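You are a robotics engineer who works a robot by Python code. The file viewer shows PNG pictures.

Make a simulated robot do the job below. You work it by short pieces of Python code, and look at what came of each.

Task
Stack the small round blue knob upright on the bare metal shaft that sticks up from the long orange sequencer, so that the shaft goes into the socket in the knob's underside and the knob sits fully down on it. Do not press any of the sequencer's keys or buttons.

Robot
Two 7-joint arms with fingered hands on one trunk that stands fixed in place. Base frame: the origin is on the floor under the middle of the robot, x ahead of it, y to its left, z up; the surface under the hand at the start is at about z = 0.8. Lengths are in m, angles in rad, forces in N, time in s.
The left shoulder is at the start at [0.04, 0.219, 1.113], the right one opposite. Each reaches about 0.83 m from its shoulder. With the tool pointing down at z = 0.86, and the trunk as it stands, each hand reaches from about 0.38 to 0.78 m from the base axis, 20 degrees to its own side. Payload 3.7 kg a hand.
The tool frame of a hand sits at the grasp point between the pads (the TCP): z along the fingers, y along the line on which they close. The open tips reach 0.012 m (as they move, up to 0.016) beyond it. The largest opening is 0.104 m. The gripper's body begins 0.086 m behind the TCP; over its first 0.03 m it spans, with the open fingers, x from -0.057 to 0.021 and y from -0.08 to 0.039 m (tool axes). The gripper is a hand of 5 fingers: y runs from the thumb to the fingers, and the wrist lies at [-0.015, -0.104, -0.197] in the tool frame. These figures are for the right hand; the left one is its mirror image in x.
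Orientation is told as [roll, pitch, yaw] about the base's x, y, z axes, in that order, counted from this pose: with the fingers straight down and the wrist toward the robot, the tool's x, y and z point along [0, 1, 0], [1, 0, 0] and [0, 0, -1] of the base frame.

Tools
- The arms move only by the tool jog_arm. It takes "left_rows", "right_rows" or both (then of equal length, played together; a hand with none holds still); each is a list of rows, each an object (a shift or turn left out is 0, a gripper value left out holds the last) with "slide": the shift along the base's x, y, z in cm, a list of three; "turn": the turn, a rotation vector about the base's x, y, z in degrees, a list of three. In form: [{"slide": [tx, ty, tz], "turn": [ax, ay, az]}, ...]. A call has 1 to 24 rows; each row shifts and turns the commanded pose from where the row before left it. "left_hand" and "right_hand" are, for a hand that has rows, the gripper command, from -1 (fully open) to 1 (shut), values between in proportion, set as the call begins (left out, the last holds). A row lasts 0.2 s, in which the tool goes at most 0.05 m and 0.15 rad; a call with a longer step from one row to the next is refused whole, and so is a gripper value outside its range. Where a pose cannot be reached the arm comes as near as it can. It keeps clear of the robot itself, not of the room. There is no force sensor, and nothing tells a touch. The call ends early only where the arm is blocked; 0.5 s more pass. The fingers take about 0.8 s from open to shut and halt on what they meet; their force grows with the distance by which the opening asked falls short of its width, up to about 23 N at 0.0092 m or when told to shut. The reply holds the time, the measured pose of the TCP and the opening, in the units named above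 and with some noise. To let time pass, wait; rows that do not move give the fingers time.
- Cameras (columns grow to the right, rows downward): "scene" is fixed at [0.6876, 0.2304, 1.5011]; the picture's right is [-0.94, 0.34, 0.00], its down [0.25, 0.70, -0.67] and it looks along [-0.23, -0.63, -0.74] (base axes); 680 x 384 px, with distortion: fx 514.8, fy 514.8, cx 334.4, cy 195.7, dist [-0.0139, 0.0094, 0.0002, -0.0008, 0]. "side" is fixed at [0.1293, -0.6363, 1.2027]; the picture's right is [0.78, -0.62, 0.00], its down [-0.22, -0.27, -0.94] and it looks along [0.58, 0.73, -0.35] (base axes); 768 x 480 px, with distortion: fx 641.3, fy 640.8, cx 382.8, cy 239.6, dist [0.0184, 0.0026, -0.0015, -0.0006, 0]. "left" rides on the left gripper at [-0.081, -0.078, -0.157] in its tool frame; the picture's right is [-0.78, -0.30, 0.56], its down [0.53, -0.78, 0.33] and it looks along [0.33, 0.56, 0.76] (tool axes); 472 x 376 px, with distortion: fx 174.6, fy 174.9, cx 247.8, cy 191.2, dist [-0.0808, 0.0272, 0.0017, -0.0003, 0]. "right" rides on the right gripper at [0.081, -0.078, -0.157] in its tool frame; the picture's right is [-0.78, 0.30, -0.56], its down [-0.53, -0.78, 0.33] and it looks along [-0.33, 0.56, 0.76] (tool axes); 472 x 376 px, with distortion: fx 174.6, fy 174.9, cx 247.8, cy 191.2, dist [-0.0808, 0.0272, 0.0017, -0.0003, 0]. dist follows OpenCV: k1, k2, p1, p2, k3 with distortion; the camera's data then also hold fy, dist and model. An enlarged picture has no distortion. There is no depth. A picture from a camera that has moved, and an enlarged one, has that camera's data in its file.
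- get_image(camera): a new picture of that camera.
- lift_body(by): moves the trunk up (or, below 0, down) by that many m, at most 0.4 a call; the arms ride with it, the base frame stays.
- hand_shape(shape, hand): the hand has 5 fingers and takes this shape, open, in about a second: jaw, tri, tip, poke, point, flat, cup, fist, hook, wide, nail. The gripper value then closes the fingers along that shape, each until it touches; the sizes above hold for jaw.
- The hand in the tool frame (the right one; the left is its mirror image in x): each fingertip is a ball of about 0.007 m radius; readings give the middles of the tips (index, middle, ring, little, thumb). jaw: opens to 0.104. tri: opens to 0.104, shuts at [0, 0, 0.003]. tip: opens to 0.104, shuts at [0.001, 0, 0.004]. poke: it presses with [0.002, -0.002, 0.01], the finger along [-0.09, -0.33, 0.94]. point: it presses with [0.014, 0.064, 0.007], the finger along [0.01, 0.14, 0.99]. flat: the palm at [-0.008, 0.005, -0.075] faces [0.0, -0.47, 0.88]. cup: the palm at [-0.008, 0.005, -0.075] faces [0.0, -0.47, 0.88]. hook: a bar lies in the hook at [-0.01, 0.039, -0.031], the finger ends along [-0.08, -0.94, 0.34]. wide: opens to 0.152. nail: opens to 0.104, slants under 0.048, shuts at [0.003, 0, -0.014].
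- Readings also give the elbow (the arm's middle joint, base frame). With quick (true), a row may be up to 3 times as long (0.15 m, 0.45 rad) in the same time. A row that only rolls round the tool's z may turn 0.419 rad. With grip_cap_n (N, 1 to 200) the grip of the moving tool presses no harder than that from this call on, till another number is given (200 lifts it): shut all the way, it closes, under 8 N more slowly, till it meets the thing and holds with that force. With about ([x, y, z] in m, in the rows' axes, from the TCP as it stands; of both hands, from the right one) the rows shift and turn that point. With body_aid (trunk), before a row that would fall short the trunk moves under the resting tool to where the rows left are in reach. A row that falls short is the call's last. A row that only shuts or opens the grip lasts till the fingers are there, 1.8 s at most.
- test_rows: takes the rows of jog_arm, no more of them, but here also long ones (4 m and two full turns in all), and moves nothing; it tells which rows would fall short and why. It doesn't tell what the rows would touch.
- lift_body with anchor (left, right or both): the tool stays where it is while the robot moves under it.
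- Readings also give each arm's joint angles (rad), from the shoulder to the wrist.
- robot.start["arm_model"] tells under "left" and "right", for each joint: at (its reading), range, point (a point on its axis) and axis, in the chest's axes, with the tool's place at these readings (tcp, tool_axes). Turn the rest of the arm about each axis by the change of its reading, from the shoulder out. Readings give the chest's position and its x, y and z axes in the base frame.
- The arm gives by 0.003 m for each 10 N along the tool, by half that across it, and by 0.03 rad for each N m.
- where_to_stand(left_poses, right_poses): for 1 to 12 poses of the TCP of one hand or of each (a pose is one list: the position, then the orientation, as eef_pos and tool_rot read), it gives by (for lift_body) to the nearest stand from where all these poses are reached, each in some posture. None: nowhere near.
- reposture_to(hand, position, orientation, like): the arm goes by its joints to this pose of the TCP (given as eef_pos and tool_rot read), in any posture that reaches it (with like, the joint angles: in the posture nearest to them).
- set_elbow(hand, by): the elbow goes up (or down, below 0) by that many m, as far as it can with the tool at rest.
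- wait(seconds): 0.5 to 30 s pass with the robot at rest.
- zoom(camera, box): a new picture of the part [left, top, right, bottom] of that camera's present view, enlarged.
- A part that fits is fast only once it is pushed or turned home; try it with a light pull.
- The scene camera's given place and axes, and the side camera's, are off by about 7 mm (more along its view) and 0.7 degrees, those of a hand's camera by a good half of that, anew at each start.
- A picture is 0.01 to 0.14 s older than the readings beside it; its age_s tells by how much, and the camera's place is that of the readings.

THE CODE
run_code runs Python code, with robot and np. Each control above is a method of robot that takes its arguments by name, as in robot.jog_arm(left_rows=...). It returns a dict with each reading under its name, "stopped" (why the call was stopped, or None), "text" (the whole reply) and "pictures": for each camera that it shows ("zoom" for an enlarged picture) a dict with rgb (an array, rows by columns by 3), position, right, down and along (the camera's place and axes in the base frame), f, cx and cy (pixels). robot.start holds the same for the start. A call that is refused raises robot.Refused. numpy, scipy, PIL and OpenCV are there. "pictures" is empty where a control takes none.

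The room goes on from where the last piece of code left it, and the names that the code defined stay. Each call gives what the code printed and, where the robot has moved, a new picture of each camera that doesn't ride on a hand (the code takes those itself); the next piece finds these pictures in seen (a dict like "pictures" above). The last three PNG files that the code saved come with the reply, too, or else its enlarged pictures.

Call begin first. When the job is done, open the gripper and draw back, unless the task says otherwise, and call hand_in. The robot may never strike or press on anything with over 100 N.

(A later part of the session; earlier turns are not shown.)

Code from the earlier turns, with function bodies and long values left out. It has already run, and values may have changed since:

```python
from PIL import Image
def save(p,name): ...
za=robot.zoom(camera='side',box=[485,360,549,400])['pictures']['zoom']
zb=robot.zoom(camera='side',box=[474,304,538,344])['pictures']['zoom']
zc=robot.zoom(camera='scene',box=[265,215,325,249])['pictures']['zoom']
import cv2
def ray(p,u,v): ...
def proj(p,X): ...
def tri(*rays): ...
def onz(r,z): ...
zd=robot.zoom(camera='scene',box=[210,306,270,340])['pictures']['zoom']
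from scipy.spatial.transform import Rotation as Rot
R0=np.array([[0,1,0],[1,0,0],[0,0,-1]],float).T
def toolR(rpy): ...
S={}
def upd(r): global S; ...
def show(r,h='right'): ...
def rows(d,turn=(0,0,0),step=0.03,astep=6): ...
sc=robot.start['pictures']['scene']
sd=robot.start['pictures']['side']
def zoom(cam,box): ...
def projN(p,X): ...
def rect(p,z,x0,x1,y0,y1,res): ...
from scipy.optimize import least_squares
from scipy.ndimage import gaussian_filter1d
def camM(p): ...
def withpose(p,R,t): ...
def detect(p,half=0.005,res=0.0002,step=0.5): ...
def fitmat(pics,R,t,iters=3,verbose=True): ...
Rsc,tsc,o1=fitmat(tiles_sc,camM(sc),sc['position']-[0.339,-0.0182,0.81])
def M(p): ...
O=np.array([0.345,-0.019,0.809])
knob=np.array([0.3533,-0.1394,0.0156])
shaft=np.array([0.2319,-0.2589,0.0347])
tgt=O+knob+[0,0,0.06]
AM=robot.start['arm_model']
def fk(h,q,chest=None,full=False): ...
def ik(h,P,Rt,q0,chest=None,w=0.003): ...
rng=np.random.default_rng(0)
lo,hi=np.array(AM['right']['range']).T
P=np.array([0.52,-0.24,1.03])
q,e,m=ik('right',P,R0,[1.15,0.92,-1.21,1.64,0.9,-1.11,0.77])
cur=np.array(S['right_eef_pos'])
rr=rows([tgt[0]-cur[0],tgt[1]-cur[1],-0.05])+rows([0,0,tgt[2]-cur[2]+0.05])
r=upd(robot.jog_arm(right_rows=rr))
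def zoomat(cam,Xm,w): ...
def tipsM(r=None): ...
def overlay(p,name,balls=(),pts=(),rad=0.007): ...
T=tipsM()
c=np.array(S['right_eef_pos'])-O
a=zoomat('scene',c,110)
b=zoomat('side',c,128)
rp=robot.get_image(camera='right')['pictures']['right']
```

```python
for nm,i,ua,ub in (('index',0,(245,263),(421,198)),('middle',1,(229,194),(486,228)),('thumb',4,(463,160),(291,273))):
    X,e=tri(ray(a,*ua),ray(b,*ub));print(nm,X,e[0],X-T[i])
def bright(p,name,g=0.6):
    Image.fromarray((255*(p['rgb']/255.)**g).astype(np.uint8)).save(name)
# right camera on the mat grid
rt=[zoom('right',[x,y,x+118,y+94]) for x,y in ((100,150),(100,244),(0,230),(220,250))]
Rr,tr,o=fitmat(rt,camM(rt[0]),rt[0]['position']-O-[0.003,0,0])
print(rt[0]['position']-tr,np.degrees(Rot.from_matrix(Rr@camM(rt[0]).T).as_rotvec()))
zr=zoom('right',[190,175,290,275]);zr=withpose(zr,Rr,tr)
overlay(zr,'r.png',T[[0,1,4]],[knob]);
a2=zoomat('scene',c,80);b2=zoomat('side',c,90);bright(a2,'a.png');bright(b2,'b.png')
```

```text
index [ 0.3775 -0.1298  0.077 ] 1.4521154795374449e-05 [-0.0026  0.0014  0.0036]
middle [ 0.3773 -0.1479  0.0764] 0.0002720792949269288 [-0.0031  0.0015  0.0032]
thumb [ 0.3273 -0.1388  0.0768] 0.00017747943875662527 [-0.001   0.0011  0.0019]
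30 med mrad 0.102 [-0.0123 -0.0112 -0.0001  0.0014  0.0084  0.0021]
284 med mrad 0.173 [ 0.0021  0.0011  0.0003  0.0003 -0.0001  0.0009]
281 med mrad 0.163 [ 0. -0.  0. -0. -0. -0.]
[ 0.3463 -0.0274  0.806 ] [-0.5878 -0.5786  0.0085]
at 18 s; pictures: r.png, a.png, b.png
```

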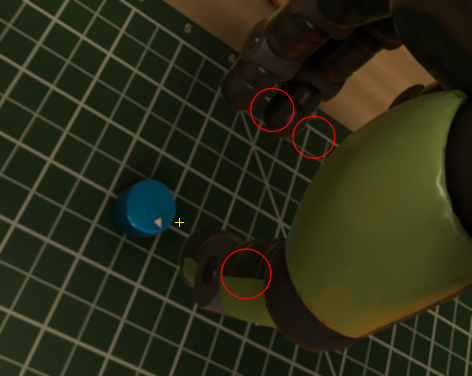

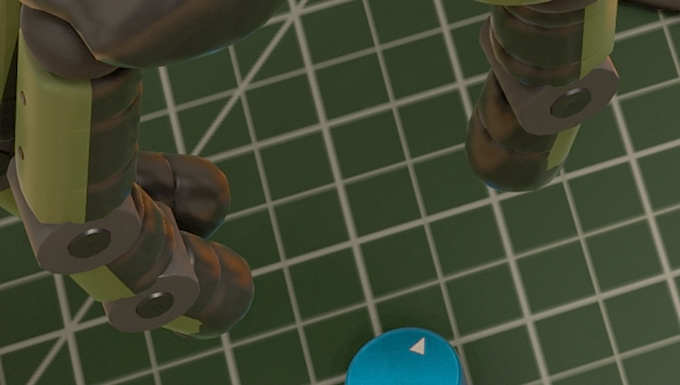

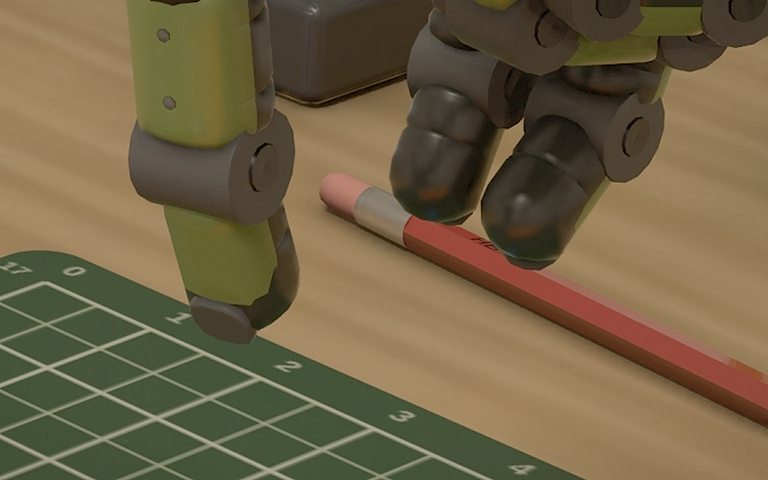

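```python
O=np.array([0.3472,-0.0203,0.806])
def jog(d,turn=(0,0,0),step=0.02,astep=5,**kw):
    r=upd(robot.jog_arm(right_rows=rows(d,turn,step,astep),**kw));show(r);return r
def avgpose(n=4):
    ps=[];rs=[]
    for i in range(n):
        r=upd(robot.wait(seconds=0.5));ps.append(r['right_eef_pos']);rs.append(r['right_tool_rot'])
    return np.mean(ps,0),np.mean(rs,0),np.std(ps,0)
print(avgpose())
g=O+knob+[-0.0013,0.0003,0];g[2]=O[2]+0.0113+0.0036
print(g)
jog(g+[0,0,0.018]-np.array(S['right_eef_pos']))
def look(c=None,w=(80,90),balls=True,pts=()):
    global a,b,T
    T=tipsM()
    if c is None: c=np.array(S['right_eef_pos'])-O-[0,0,0.005]
    a=zoomat('scene',c,w[0]);b=zoomat('side',c,w[1])
    for p,n in((a,'a.png'),(b,'b.png')):
        q=dict(p);q['rgb']=(255*(p['rgb']/255.)**0.7).astype(np.uint8)
        overlay(q,n,T[[0,1,4]] if balls else (),pts)
look(pts=[knob]);print(T[[0,1,4]]-knob)
```

```text
(array([ 0.6994, -0.1589,  0.8861]), array([0.   , 0.003, 0.002]), array([0., 0., 0.]))
[ 0.6992 -0.1594  0.8209]
t 20.5 stopped None right pos [0.6988, -0.1594, 0.8375] rot [0.0, 0.003, 0.0] open 0.0353
[[ 0.024   0.0089  0.0122]
 [ 0.0243 -0.0093  0.012 ]
 [-0.0278  0.0003  0.0137]]
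at 21 s; pictures: scene, side, a.png, b.png
```

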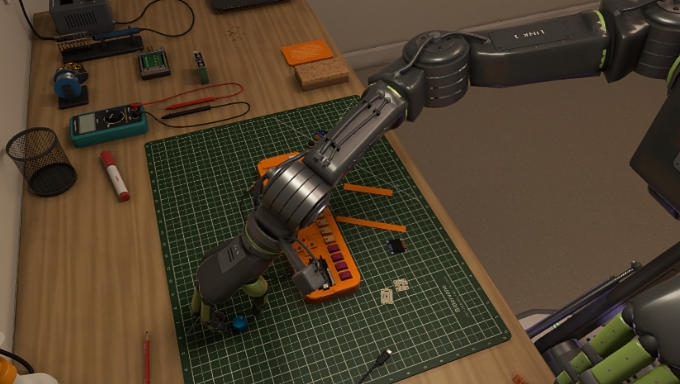

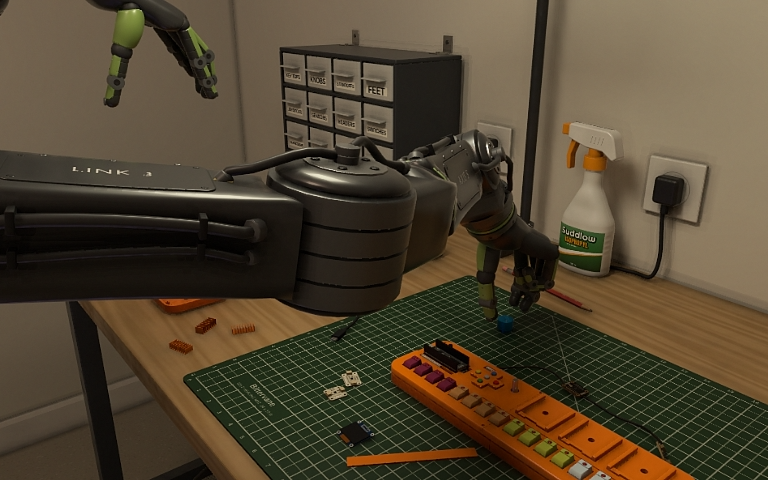

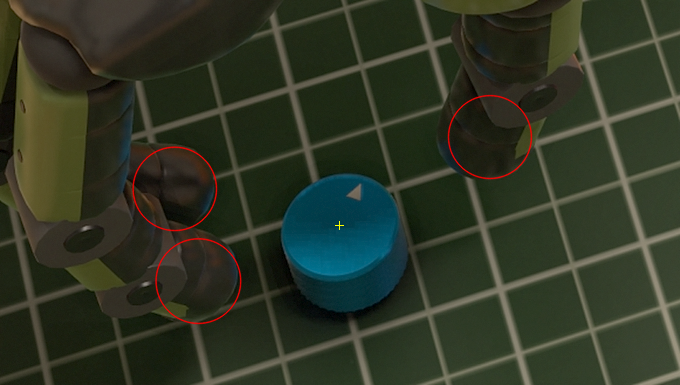

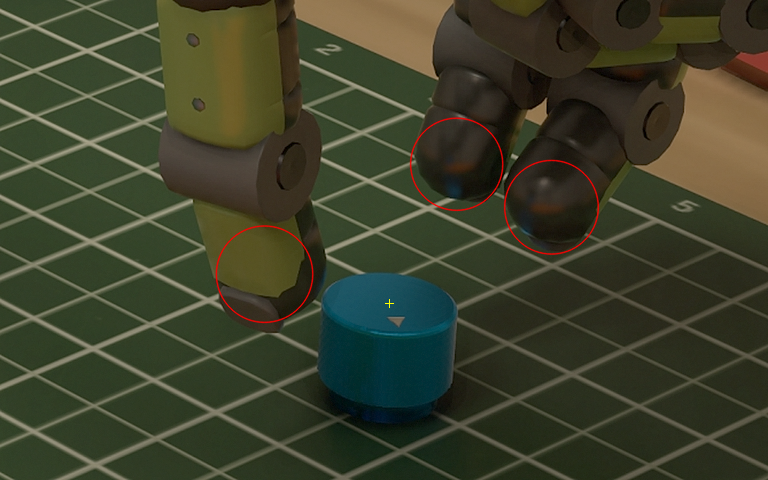

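```python
jog([0,0,-0.0172],step=0.006)
jog([0,0,0],right_hand=0.5)
print(S['right_fingertips'])
look(pts=[knob],w=(60,70));print(T[[0,1,4]]-knob)
```

```text
t 21.4 stopped None right pos [0.6989, -0.1588, 0.82] rot [0.0, 0.003, 0.0] open 0.0353
t 22.7 stopped None right pos [0.6989, -0.1599, 0.8217] rot [0.0, 0.003, 0.0] open 0.0237
[[0.0078, 0.02, 0.0045], [-0.0091, 0.0197, 0.0036], [-0.0251, -0.0064, -0.0555], [-0.0371, -0.0077, -0.0617], [0.0, -0.0209, 0.0049]]
[[ 0.0184  0.0076 -0.0045]
 [ 0.0181 -0.0093 -0.0036]
 [-0.0225 -0.0002 -0.0047]]
at 23 s; pictures: scene, side, a.png, b.png
```

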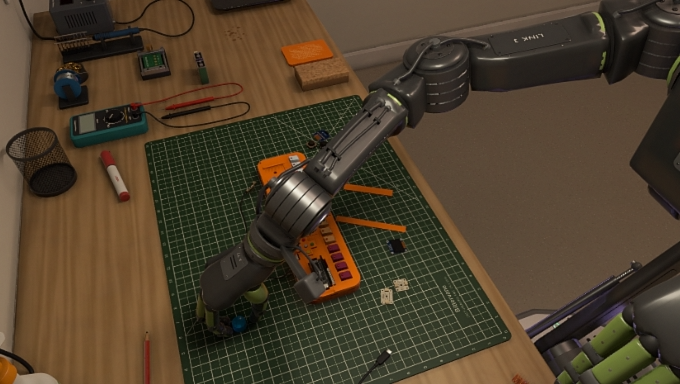

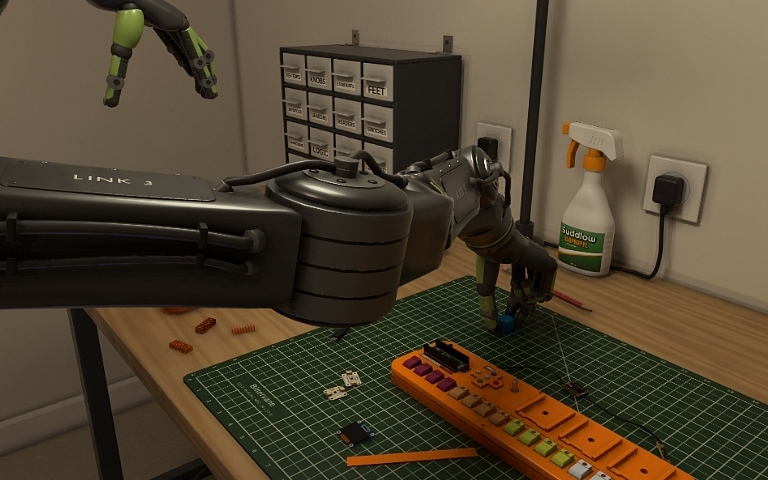

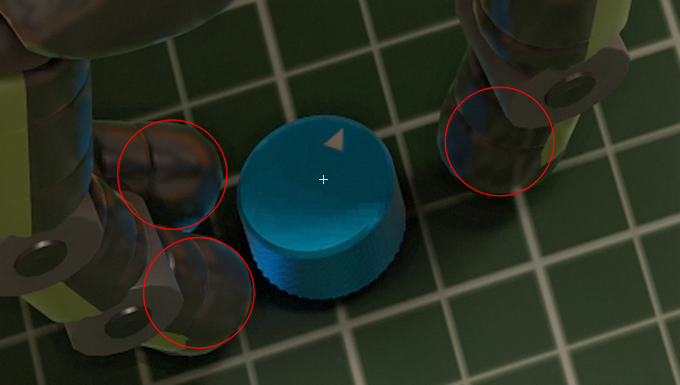

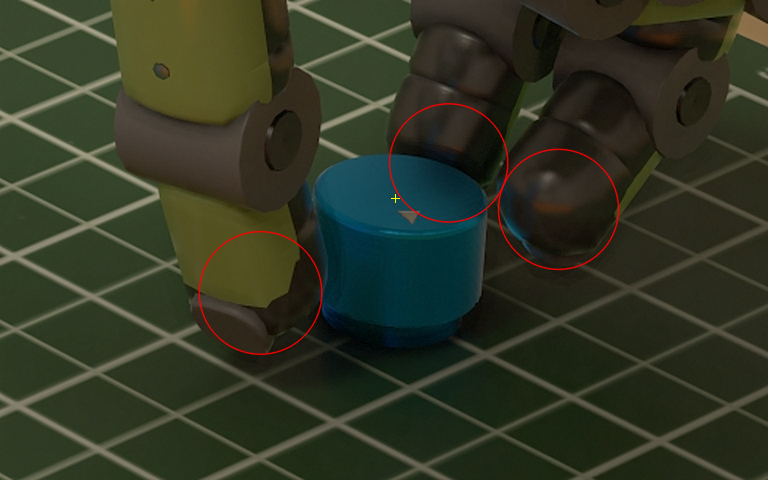

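```python
jog([0.001,0,-0.0005])
jog([0,0,0],right_hand=1,grip_cap_n=6)
upd(robot.wait(seconds=0.7));show(S)
print(S['right_fingertips'])
look(pts=[knob],w=(60,70),balls=False);print(T[[0,1,4]]-knob)
```

```text
t 23.2 stopped None right pos [0.7009, -0.1588, 0.8205] rot [0.0, 0.003, 0.002] open 0.0252
t 24.1 stopped None right pos [0.7009, -0.1592, 0.8205] rot [0.0, 0.003, 0.002] open 0.0129
t 24.8 stopped None right pos [0.6997, -0.1591, 0.8204] rot [0.0, 0.003, 0.0] open 0.013
[[0.0089, 0.0128, 0.0041], [-0.0078, 0.0132, 0.004], [-0.0252, -0.0077, -0.0621], [-0.0372, -0.0068, -0.067], [0.0006, -0.0155, 0.0022]]
[[ 0.012   0.0095 -0.0053]
 [ 0.0124 -0.0072 -0.0052]
 [-0.0163  0.0012 -0.0034]]
at 25 s; pictures: scene, side, a.png, b.png
```

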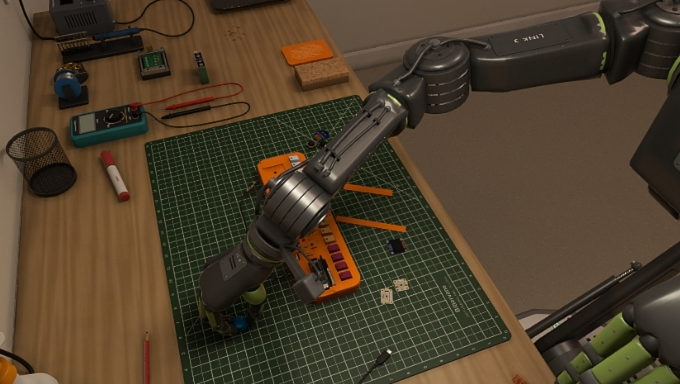

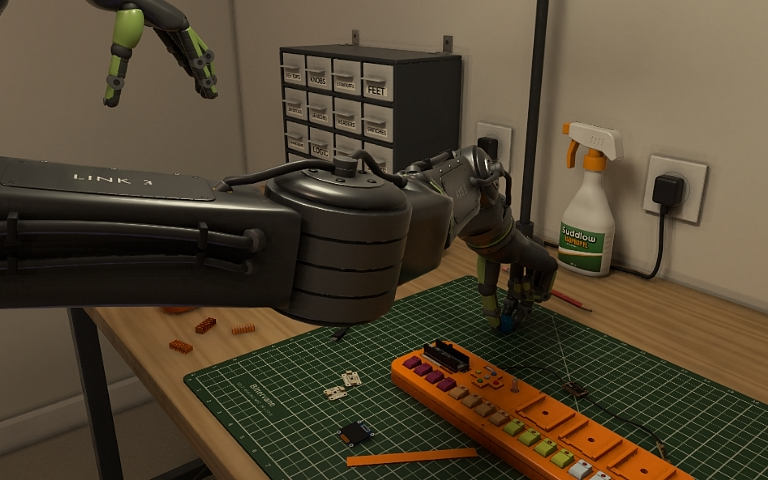

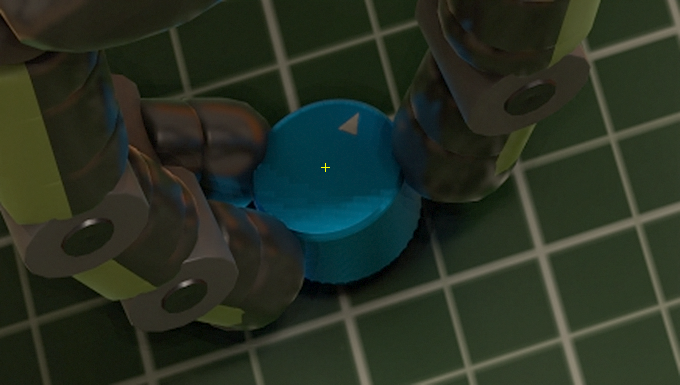

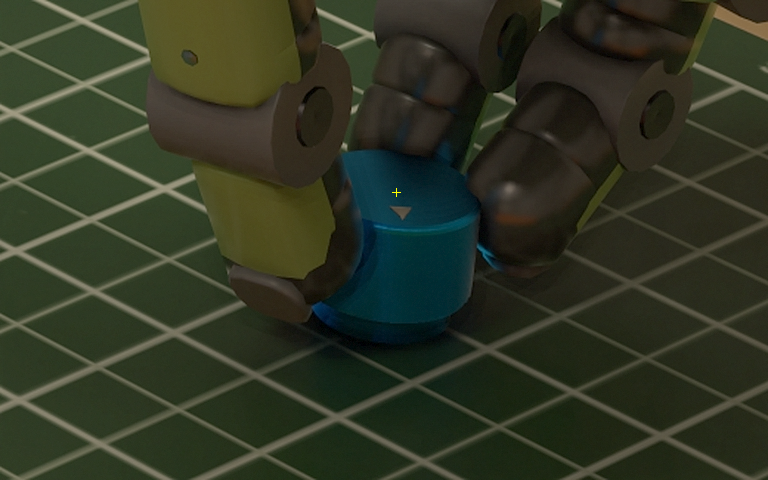

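```python
jog([0,0,0],grip_cap_n=10)
jog([0,0,0.04],step=0.008)
print(S['right_fingertips'])
look(w=(60,70),balls=False)
```

```text
t 25.5 stopped None right pos [0.6996, -0.1587, 0.8206] rot [0.0, 0.003, 0.002] open 0.0111
t 27.0 stopped None right pos [0.7001, -0.158, 0.8608] rot [0.0, 0.003, 0.002] open 0.0117
[[0.0083, 0.0123, 0.0042], [-0.0084, 0.0124, 0.0036], [-0.0247, -0.0043, -0.0648], [-0.0371, -0.0059, -0.0696], [0.0, -0.0148, 0.0032]]
at 27 s; pictures: scene, side, a.png, b.png
```

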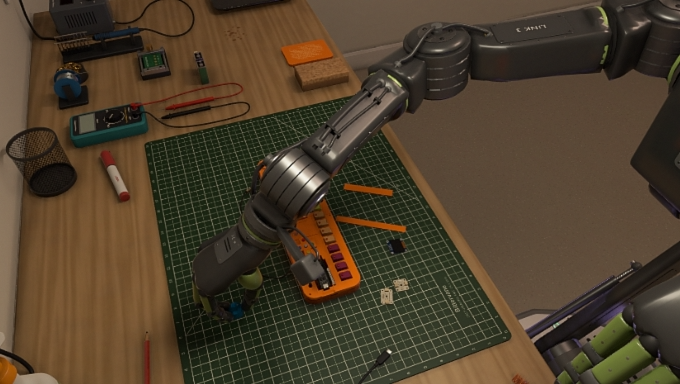

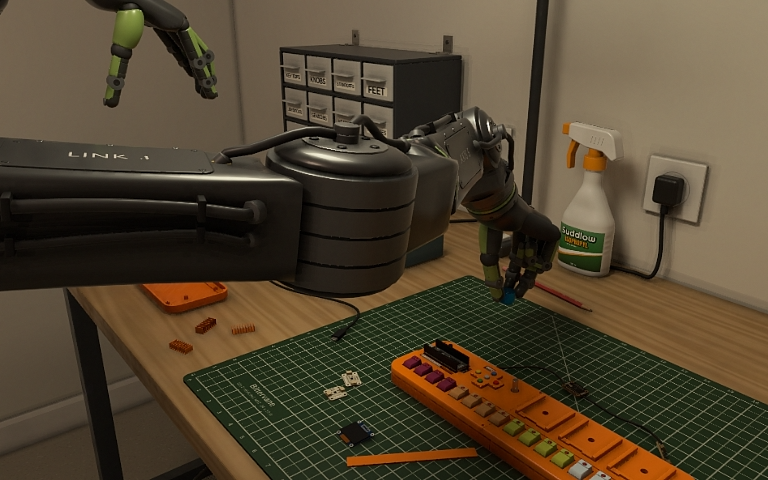

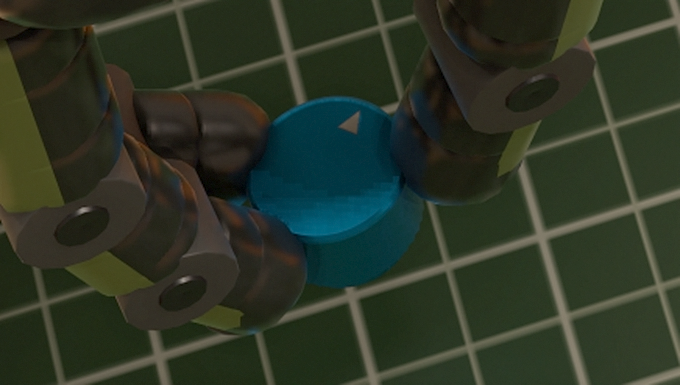

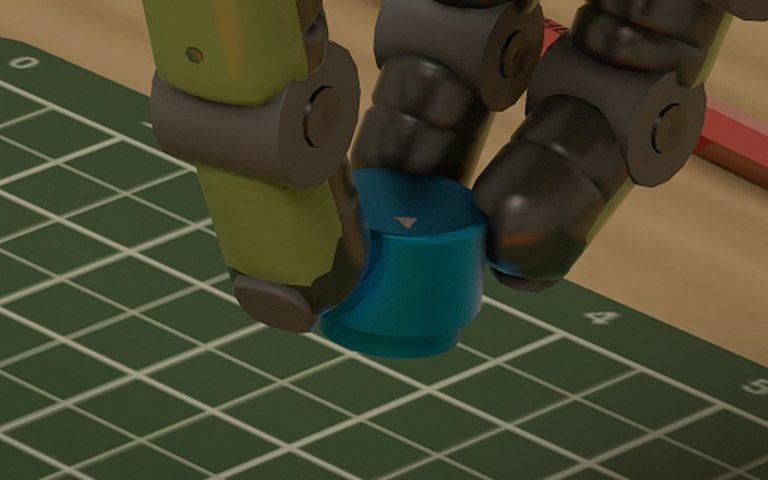

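```python
from scipy.ndimage import map_coordinates, gaussian_filter
KD=dict(R=0.0100,r1=0.0094,c=0.0006,hb=0.0122,r2=0.0080,H=0.0156)
def axis_of(x): 
    n=np.array([x[3],x[4],1.]);return n/np.linalg.norm(n)
def kcurves(p,x,D=None,N=72):
    """x: top centre(3), tilt(2). returns 3d points, tangents, label"""
    D=D or KD
    n=axis_of(x);C=np.array(x[:3])
    v=p['position']-C;e1=v-(v@n)*n;e1/=np.linalg.norm(e1);e2=np.cross(n,e1)
    out=[]
    def circ(r,d,a0,a1,lab,k):
        for t in np.radians(np.linspace(a0,a1,k)):
            out.append((C-d*n+r*(np.cos(t)*e1+np.sin(t)*e2),-np.sin(t)*e1+np.cos(t)*e2,lab))
    el=np.arcsin((v@n)/np.linalg.norm(v))
    if el>np.radians(45): circ(D['R'],D['c'],95,265,'back',30)
    else: circ(D['r1'],0,115,245,'back',30)
    circ(D['r1'],0,-70,70,'topf',24)
    circ(D['R'],D['c'],-80,80,'cham',24)
    circ(D['R'],D['hb'],-88,88,'bodyb',36)
    if el<np.radians(45): circ(D['r2'],D['H'],-70,70,'skirt',30)
    for s in(-1,1):
        for d in np.linspace(D['c']+0.0005,D['hb']-0.0005,14): out.append((C-d*n+s*D['R']*e2,n,'side'))
    return np.array([o[0] for o in out]),np.array([o[1] for o in out]),np.array([o[2] for o in out])
def kdraw(p,x,name,D=None,obs=None,up=2,gam=0.6,extra=(),crop=None):
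    X,Tn,L=kcurves(p,x,D);uv=projN(p,X)
    im=(255*(p['rgb']/255.)**gam).astype(np.uint8)
    im=cv2.resize(im,None,fx=up,fy=up,interpolation=cv2.INTER_CUBIC)
    f=lambda c:(int(((c[0]+.5)*up-.5)*16),int(((c[1]+.5)*up-.5)*16))
    for c in uv: cv2.circle(im,f(c),20,(255,0,0),-1,cv2.LINE_AA,4)
    if obs is not None:
        for c in obs: cv2.circle(im,f(c),20,(255,255,0),-1,cv2.LINE_AA,4)
    for E in extra:
        cv2.circle(im,f(projN(p,E)),24,(0,255,0),-1,cv2.LINE_AA,4)
    c=uv.mean(0)*up;h=int((uv.max(0)-uv.min(0)).max()*up*(crop or 0.75))
    im=im[max(0,int(c[1])-h):int(c[1])+h,max(0,int(c[0])-h):int(c[0])+h]
    if name: Image.fromarray(im).save(name)
    return im
def kedges(p,x,D,win):
    X,Tn,L=kcurves(p,x,D);uv=projN(p,X);t=projN(p,X+Tn*1e-4)-uv;t/=np.linalg.norm(t,axis=1)[:,None];nn=np.c_[-t[:,1],t[:,0]]
    im=gaussian_filter((p['rgb']/255.)**0.6,(1,1,0))
    s=np.arange(-win,win+.01,0.25);res=[]
    for i in range(len(uv)):
        prof=0
        for k in(-2,0,2):
            q=uv[i]+s[:,None]*nn[i]+k*t[i]
            prof=prof+np.stack([map_coordinates(im[...,ch],[q[:,1],q[:,0]],order=1,mode='nearest') for ch in range(3)],1)/3
        gr=np.linalg.norm(np.gradient(gaussian_filter1d(prof,2,axis=0),0.25,axis=0),axis=1)
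        j=gr.argmax()
        if j<2 or j>len(s)-3 or gr[j]<0.006: continue
        bl=max((prof[0,2]-prof[0,0])/(prof[0].sum()),(prof[-1,2]-prof[-1,0])/prof[-1].sum())
        if bl<0.15: continue
        res.append((i,uv[i]+s[j]*nn[i],nn[i]))
    return np.array([r[0] for r in res]),np.array([r[1] for r in res]),np.array([r[2] for r in res])
def kfit(pics,x,free=(),wins=(8,5,3,2.5),D=None,fixtilt=False,skip=()):
    D=dict(D or KD);x=np.array(x,float)
    for win in wins:
        E=[kedges(p,x,D,win) for p in pics]
        def f(y):
            D2=dict(D);D2.update(zip(free,y[5:]));o=[]
            for p,(I,uv,nn) in zip(pics,E):
                X,_,L=kcurves(p,y[:5],D2);o.append(((projN(p,X[I])-uv)*nn).sum(1)*~np.isin(L[I],skip))
            if fixtilt:o.append((y[3:5]-x[3:5])*1e5)
            return np.concatenate(o)
        s=least_squares(f,np.r_[x,[D[k] for k in free]],loss='cauchy',f_scale=1.0,x_scale=np.r_[[1e-3]*3,.1,.1,[1e-3]*len(free)])
        x=s.x[:5];D.update(zip(free,s.x[5:]))
    print('fit',x,'tilt deg',np.degrees(x[3:5]).round(1),'n',len(s.fun),'med',np.median(np.abs(s.fun)).round(2))
    return x,D,E
def pair(ims,name):
    h=max(i.shape[0] for i in ims)
    Image.fromarray(np.hstack([cv2.resize(i,(int(i.shape[1]*h/i.shape[0]),h)) for i in ims])).save(name)
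x0,KD,E=kfit([M(zb),M(zd)],np.r_[knob,0,0],free=('R','r1','c','hb','r2','H'),fixtilt=True,wins=(5,4,3,2.5));print(KD)
pair([kdraw(p,x0,None,obs=e[1]) for p,e in zip([M(zb),M(zd)],E)],'a.png')
X0,_=tri(ray(a,326,166),ray(b,404,202));print(X0)
x1,_,E=kfit([b,a],np.r_[X0,0.1,0])
pair([kdraw(p,x1,None,obs=e[1]) for p,e in zip([b,a],E)],'b.png')
```

```text
fit [ 0.3533 -0.1394  0.0158  0.      0.    ] tilt deg [0. 0.] n 286 med 0.55
{'R': np.float64(0.009838065154356916), 'r1': np.float64(0.009432015782684919), 'c': np.float64(0.0005617300299371689), 'hb': np.float64(0.012360631383137912), 'r2': np.float64(0.007940532186960158), 'H': np.float64(0.016066202708991294)}
[ 0.3538 -0.1391  0.0547]
fit [ 0.3537 -0.1388  0.0549  0.0295  0.0113] tilt deg [1.7 0.6] n 200 med 0.53
at 27 s; pictures: a.png, b.png
```

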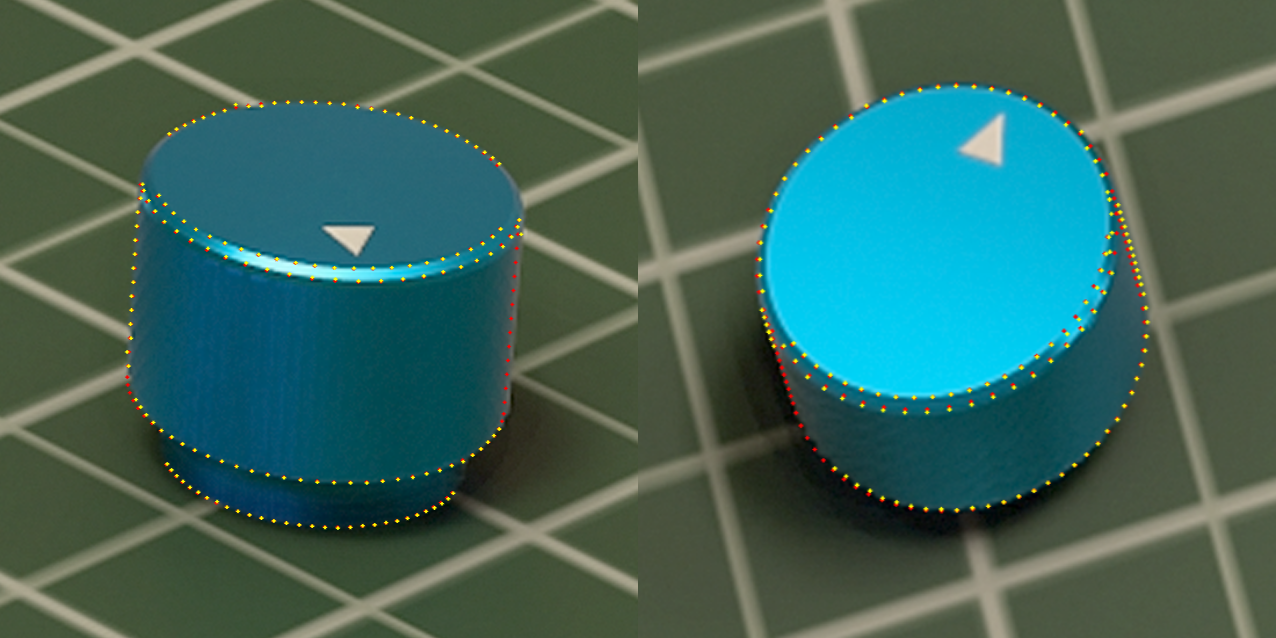

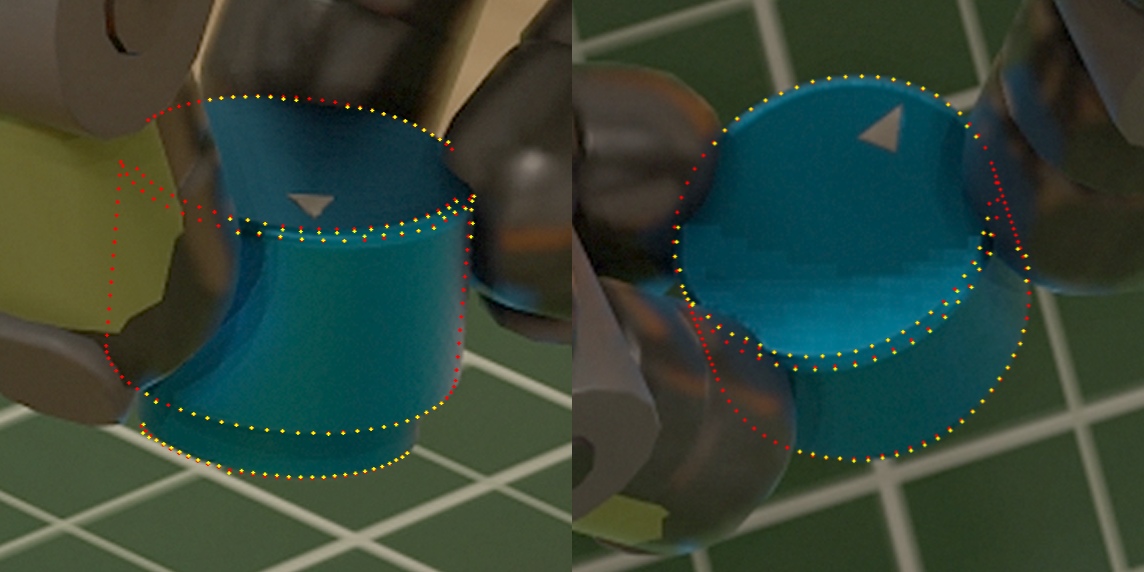

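```python
cur=np.array(S['right_eef_pos'])
up=rows(np.array([0.62,-0.14,1.02])-cur,step=0.025)
for turn in ([95,0,0],[90,-25,0],[80,-40,20]):
    tr_=rows([0,0.0,0.10],turn,astep=6.5)
    Rn=Rot.from_rotvec(np.radians(turn)).as_matrix()@R0
    v=tsc+O-[0.62,-0.14,1.12];v/=np.linalg.norm(v)
    print(turn,len(up+tr_),np.degrees(np.arccos(Rn[:,2]@v)),robot.test_rows(right_rows=(up+tr_)[:24])['text'])
print(proj(M(sc),np.array([0.62,-0.14,1.12])-O))
```

```text
[95, 0, 0] 23 41.33074010220962 every row is in reach
right fingertips at the last pose, as now bent (base frame): [[0.631, -0.139, 1.128], [0.631, -0.137, 1.111], [0.615, -0.204, 1.089], [0.613, -0.208, 1.077], [0.604, -0.139, 1.12]]
[90, -25, 0] 23 41.99799263742797 every row is in reach
right fingertips at the last pose, as now bent (base frame): [[0.629, -0.141, 1.131], [0.634, -0.141, 1.114], [0.605, -0.204, 1.091], [0.605, -0.208, 1.078], [0.606, -0.135, 1.116]]
[80, -40, 20] 23 46.44305244700218 every row is in reach
right fingertips at the last pose, as now bent (base frame): [[0.625, -0.139, 1.133], [0.635, -0.142, 1.12], [0.616, -0.208, 1.099], [0.621, -0.215, 1.089], [0.609, -0.136, 1.11]]
[279.3829 171.9947]
at 27 s; pictures: scene, side
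```

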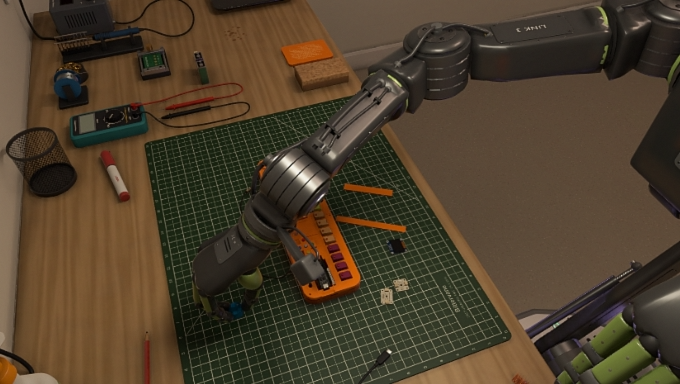

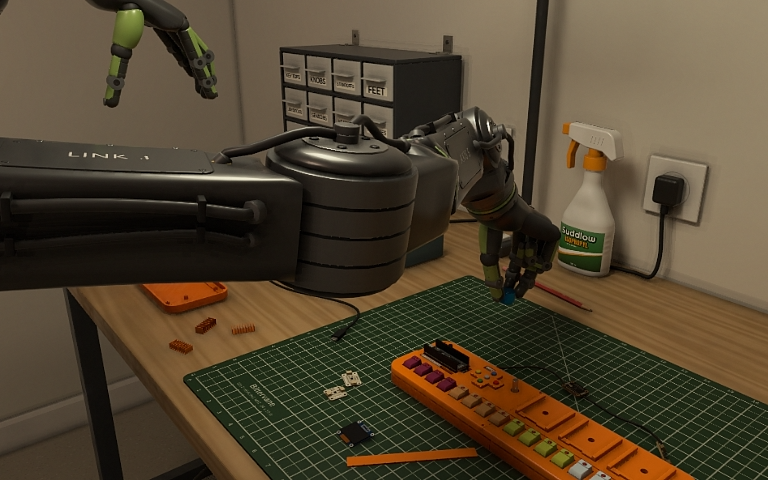

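```python
r=upd(robot.jog_arm(right_rows=up));show(r)
jog([0,0,0.10],[100,0,0],astep=5);print(S['right_elbow'],S['right_joint angles'],S['right_fingertips'])
Rt=toolR(S['right_tool_rot']);c=np.array(S['right_eef_pos'])-O+Rt[:,2]*0.01
u1=zoomat('scene',c,70);bright(u1,'a.png',0.5)
```

```text
t 29.2 stopped None right pos [0.6179, -0.1424, 1.0192] rot [0.0, 0.002, 0.0] open 0.0117
t 34.2 stopped None right pos [0.6191, -0.1403, 1.1215] rot [1.749, -0.002, 0.0] open 0.0121
[0.2475, -0.4069, 0.9705] [0.899, 0.682, -0.559, 1.426, 2.18, -0.6, 0.593] [[0.0083, 0.0123, 0.0042], [-0.0084, 0.0124, 0.0036], [-0.0251, -0.0046, -0.0662], [-0.0373, -0.0054, -0.0706], [0.0, -0.0148, 0.0032]]
at 34 s; pictures: scene, side, a.png
```

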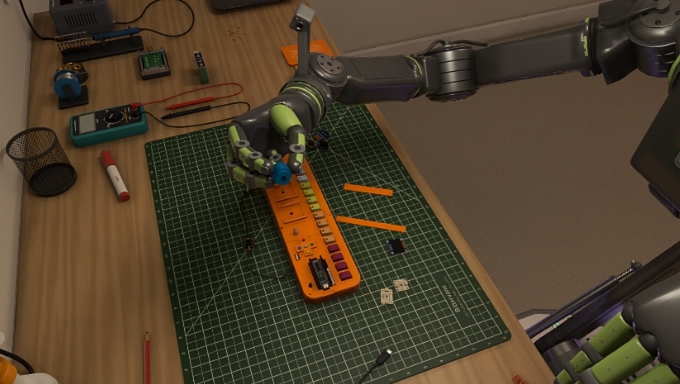

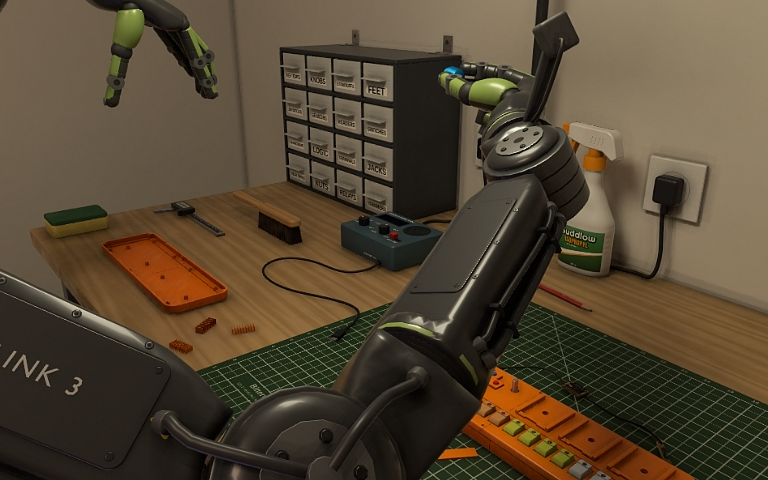

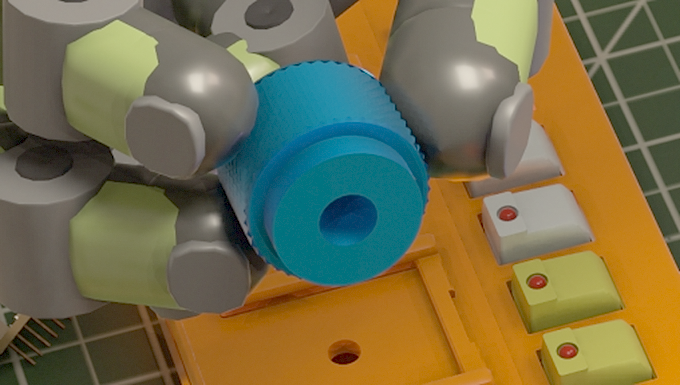

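```python
Rt=toolR(S['right_tool_rot']);P=np.array(S['right_eef_pos'])+[0.0,0.03,0.07]
v=tsc+O-P;v/=np.linalg.norm(v)
ax=np.cross(Rt[:,2],v);ang=np.degrees(np.arcsin(np.linalg.norm(ax)));turn2=ax/np.linalg.norm(ax)*ang;print(turn2)
t=robot.test_rows(right_rows=rows([0,0.03,0.07],turn2,astep=5))['text'];print(t)
if 'every row' in t:
    jog([0,0.03,0.07],turn2);print(S['right_elbow'],S['right_joint angles'])
    Rt=toolR(S['right_tool_rot']);c=np.array(S['right_eef_pos'])-O+Rt[:,2]*0.016
    u2=zoomat('scene',c,56);bright(u2,'a.png',0.5)
```

```text
[31.6305  1.6905 -9.3227]
every row is in reach
right fingertips at the last pose, as now bent (base frame): [[0.632, -0.116, 1.197], [0.632, -0.105, 1.184], [0.606, -0.143, 1.127], [0.604, -0.139, 1.115], [0.605, -0.107, 1.192]]
t 36.2 stopped None right pos [0.6192, -0.1114, 1.1886] rot [2.295, 0.077, -0.152] open 0.0121
[0.2539, -0.3582, 0.9251] [0.787, 0.485, -0.52, 1.634, 2.199, -0.033, 0.759]
at 36 s; pictures: scene, side, a.png
```

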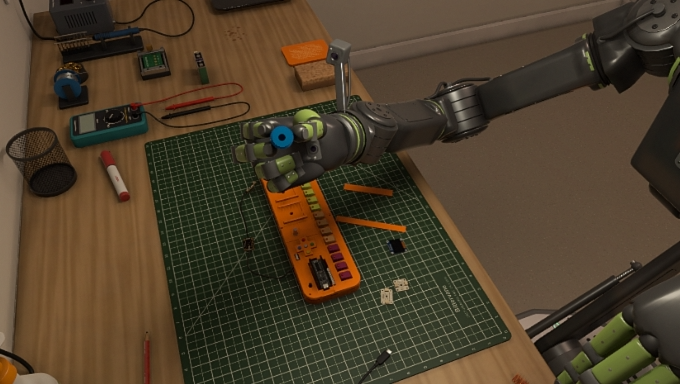

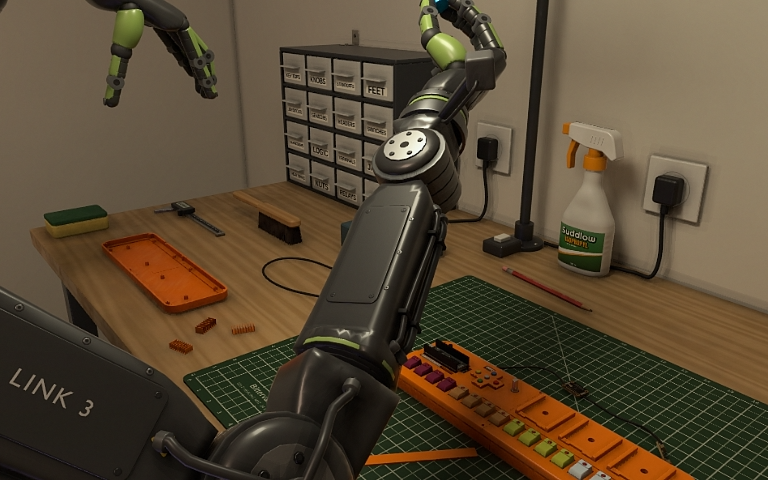

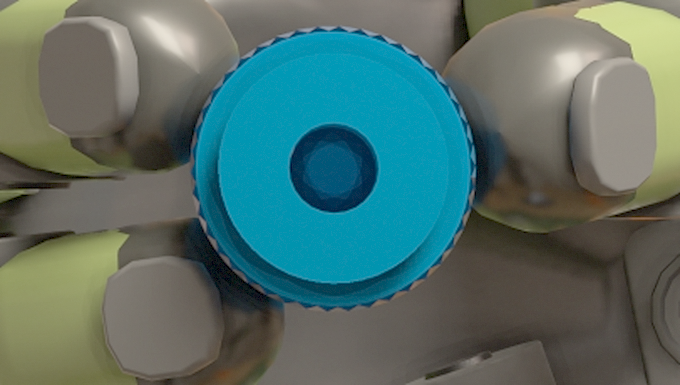

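```python
jog([0,-0.03,-0.07],-turn2)
jog([0,0,-0.10],[-100,0,0],astep=5);print(S['right_elbow'],S['right_joint angles'])
# shaft model overlay
def circ3(C,r,k=48,n=(0,0,1)):
    n=np.array(n,float);e1=np.cross([0,1,0],n);e1/=np.linalg.norm(e1);e2=np.cross(n,e1)
    t=np.linspace(0,2*np.pi,k,endpoint=False)[:,None]
    return np.array(C)+r*(np.cos(t)*e1+np.sin(t)*e2)
def pdraw(p,X,c,half,up=4,gam=0.6):
    im=(255*(p['rgb']/255.)**gam).astype(np.uint8)
    im=cv2.resize(im,None,fx=up,fy=up,interpolation=cv2.INTER_CUBIC)
    for q in projN(p,X): cv2.circle(im,(int(((q[0]+.5)*up-.5)*16),int(((q[1]+.5)*up-.5)*16)),20,(0,255,0),-1,cv2.LINE_AA,4)
    q=projN(p,c)*up;h=int(half*p['f']/((c-p['position'])@p['along'])*up)
    return im[max(0,int(q[1])-h):int(q[1])+h,max(0,int(q[0])-h):int(q[0])+h]
sh=np.array([0.2319,-0.2592,0.0345])
X=np.vstack([circ3(sh-[0,0,0.0003],0.003),circ3(sh-[0,0,0.0118],0.003),circ3(sh-[0,0,0.0125],0.0045)])
pair([pdraw(M(p),X,sh-[0,0,0.006],0.010) for p in(za,zc)],'a.png')
```

```text
t 38.1 stopped None right pos [0.6194, -0.141, 1.1198] rot [1.745, 0.006, 0.0] open 0.0121
t 43.1 stopped None right pos [0.6201, -0.1416, 1.0194] rot [-0.002, 0.0, 0.003] open 0.0116
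[0.3226, -0.3683, 1.1448] [1.639, 0.541, -1.353, 1.433, 1.093, -1.412, 0.873]
at 43 s; pictures: scene, side, a.png
```

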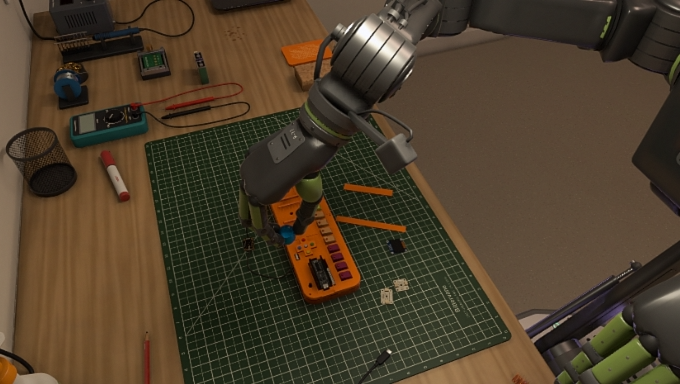

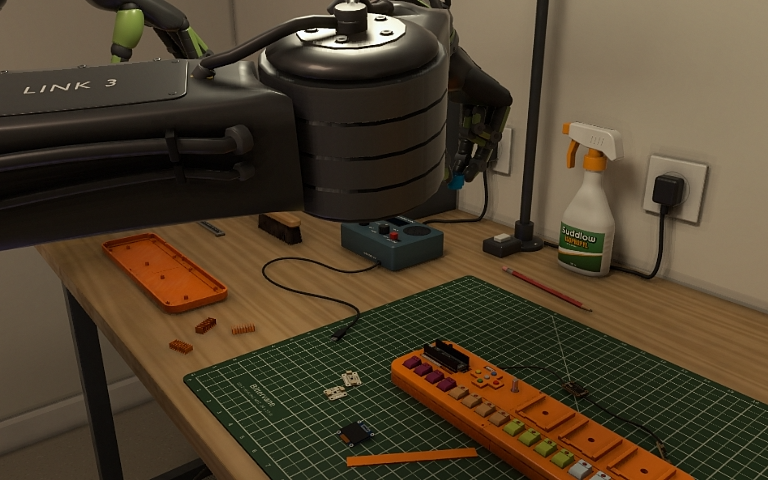

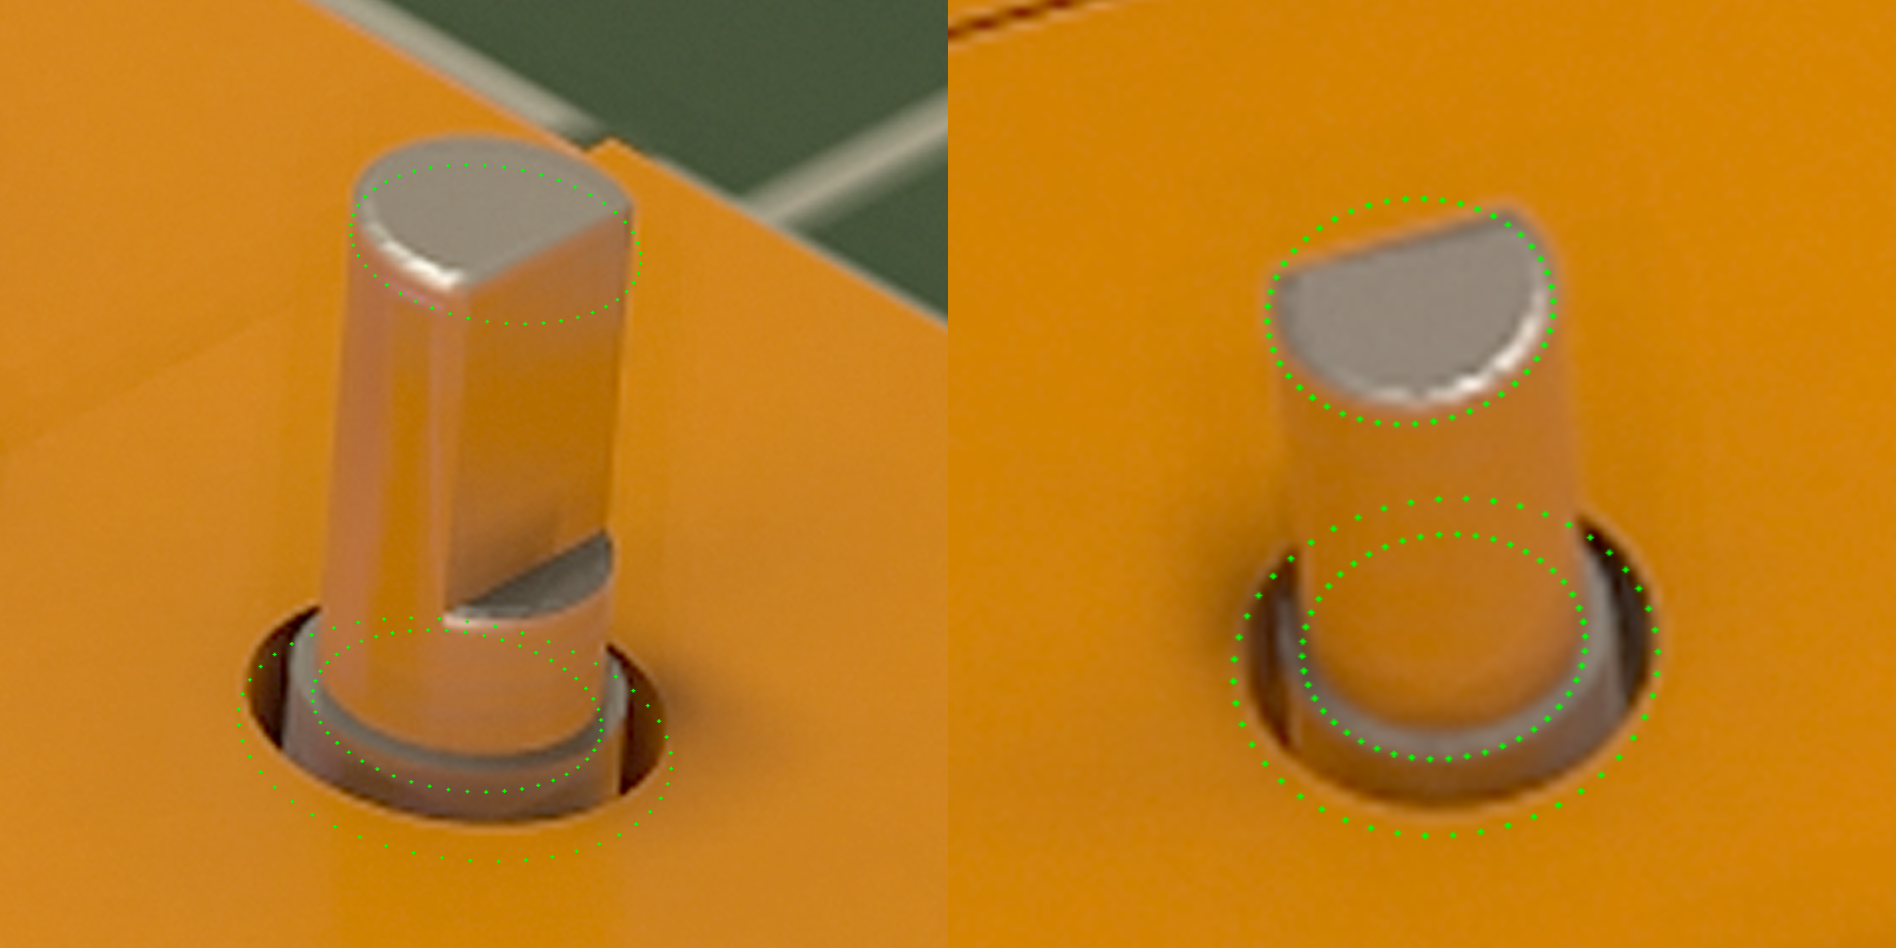

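```python
def edgesearch(p,X,Tn,win,thr=0.01):
    uv=projN(p,X);t=projN(p,X+Tn*1e-4)-uv;t/=np.linalg.norm(t,axis=1)[:,None];nn=np.c_[-t[:,1],t[:,0]]
    im=gaussian_filter((p['rgb']/255.)**0.6,(1,1,0));s=np.arange(-win,win+.01,0.25);res=[]
    for i in range(len(uv)):
        q=uv[i]+s[:,None]*nn[i]
        prof=np.stack([map_coordinates(im[...,ch],[q[:,1],q[:,0]],order=1,mode='nearest') for ch in range(3)],1)
        gr=np.linalg.norm(np.gradient(gaussian_filter1d(prof,2,axis=0),0.25,axis=0),axis=1);j=gr.argmax()
        if j<2 or j>len(s)-3 or gr[j]<thr: continue
        res.append((i,uv[i]+s[j]*nn[i],nn[i]))
    return np.array([r[0] for r in res]),np.array([r[1] for r in res]),np.array([r[2] for r in res])
def arc(p,y,a0,a1,k=50):
    v=p['position']-y[:3];az=np.arctan2(v[1],v[0]);t=az+np.radians(np.linspace(a0,a1,k))
    return y[:3]+y[3]*np.c_[np.cos(t),np.sin(t),0*t],np.c_[-np.sin(t),np.cos(t),0*t]
def cfit(pics,y,arcs,wins=(4,3,2)):
    for w in wins:
        E=[edgesearch(p,*arc(p,y,*ar),w) for p,ar in zip(pics,arcs)]
        f=lambda y:np.concatenate([((projN(p,arc(p,y,*ar)[0][I])-uv)*nn).sum(1) for p,ar,(I,uv,nn) in zip(pics,arcs,E)])
        s=least_squares(f,y,loss='cauchy',x_scale=1e-3);y=s.x
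    print(y*1000,len(s.fun),np.median(np.abs(s.fun)))
    return y
hole=cfit([M(za),M(zc)],np.array([0.2319,-0.2592,0.0227,0.0044]),[(-130,130)]*2)
for dz in (0.0348,):
    sh=np.array([hole[0],hole[1],0.0350])
    X=np.vstack([circ3(sh,0.0026),circ3(sh-[0,0,0.0004],0.003),circ3(np.r_[hole[:2],0.0236],0.003),circ3(hole[:3],hole[3])])
pair([pdraw(M(p),X,sh-[0,0,0.006],0.010,up=3) for p in(za,zc)],'a.png')
```

```text
[ 231.8575 -259.1774   22.7972    4.3593] 100 0.24994822024745705
at 43 s; pictures: a.png
```

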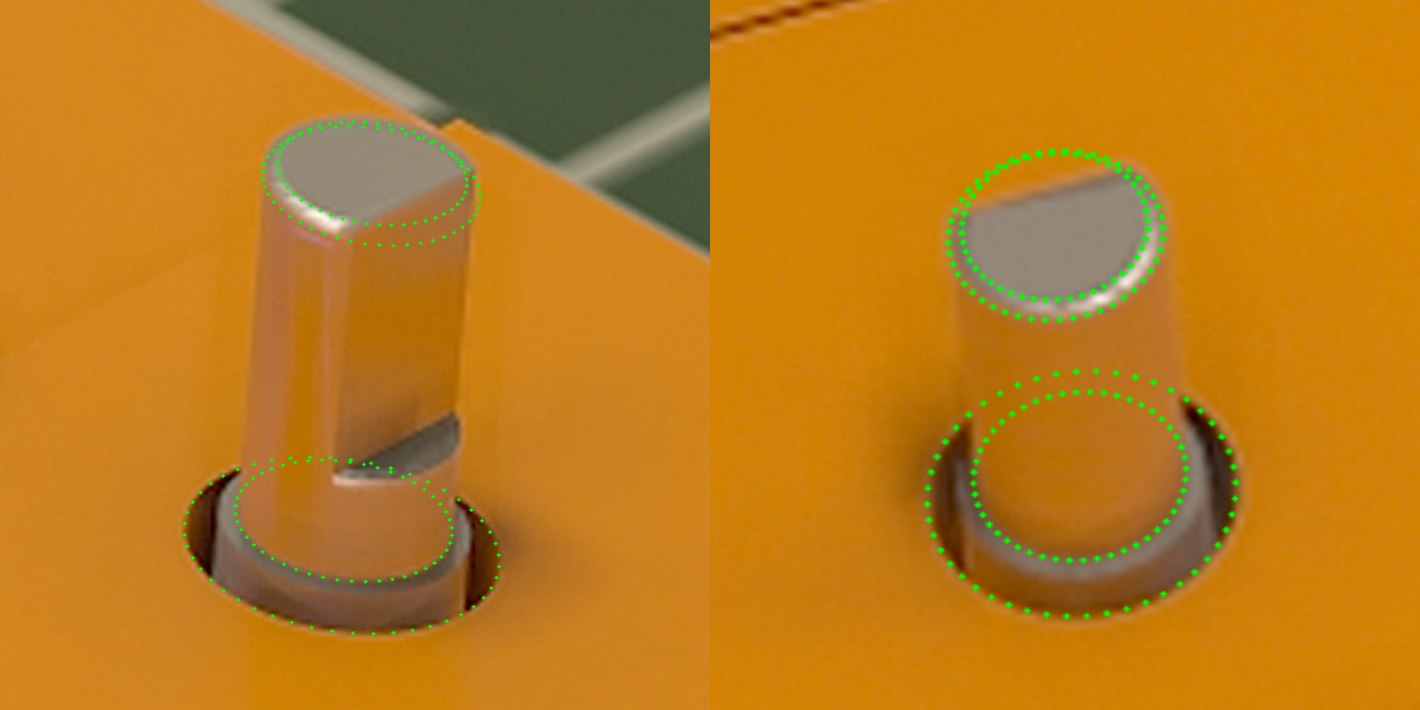

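```python
SH=np.array([0.2318,-0.2593,0.0351])
cur=np.array(S['right_eef_pos']);t1=O+SH+[-0.0008,0.001,0.016+0.02]
jog([t1[0]-cur[0],t1[1]-cur[1],-0.05],step=0.025)
jog([0,0,t1[2]-cur[2]+0.05],step=0.02);print(S['right_elbow'],S['right_joint angles'])
```

```text
t 45.0 stopped None right pos [0.5768, -0.2792, 0.9696] rot [0.0, -0.002, 0.003] open 0.0125
t 46.9 stopped None right pos [0.5781, -0.2788, 0.8767] rot [0.0, 0.0, 0.003] open 0.0123
[0.2356, -0.4665, 1.072] [1.306, 0.949, -1.342, 1.669, 0.97, -1.115, 0.796]
at 47 s; pictures: scene, side
```

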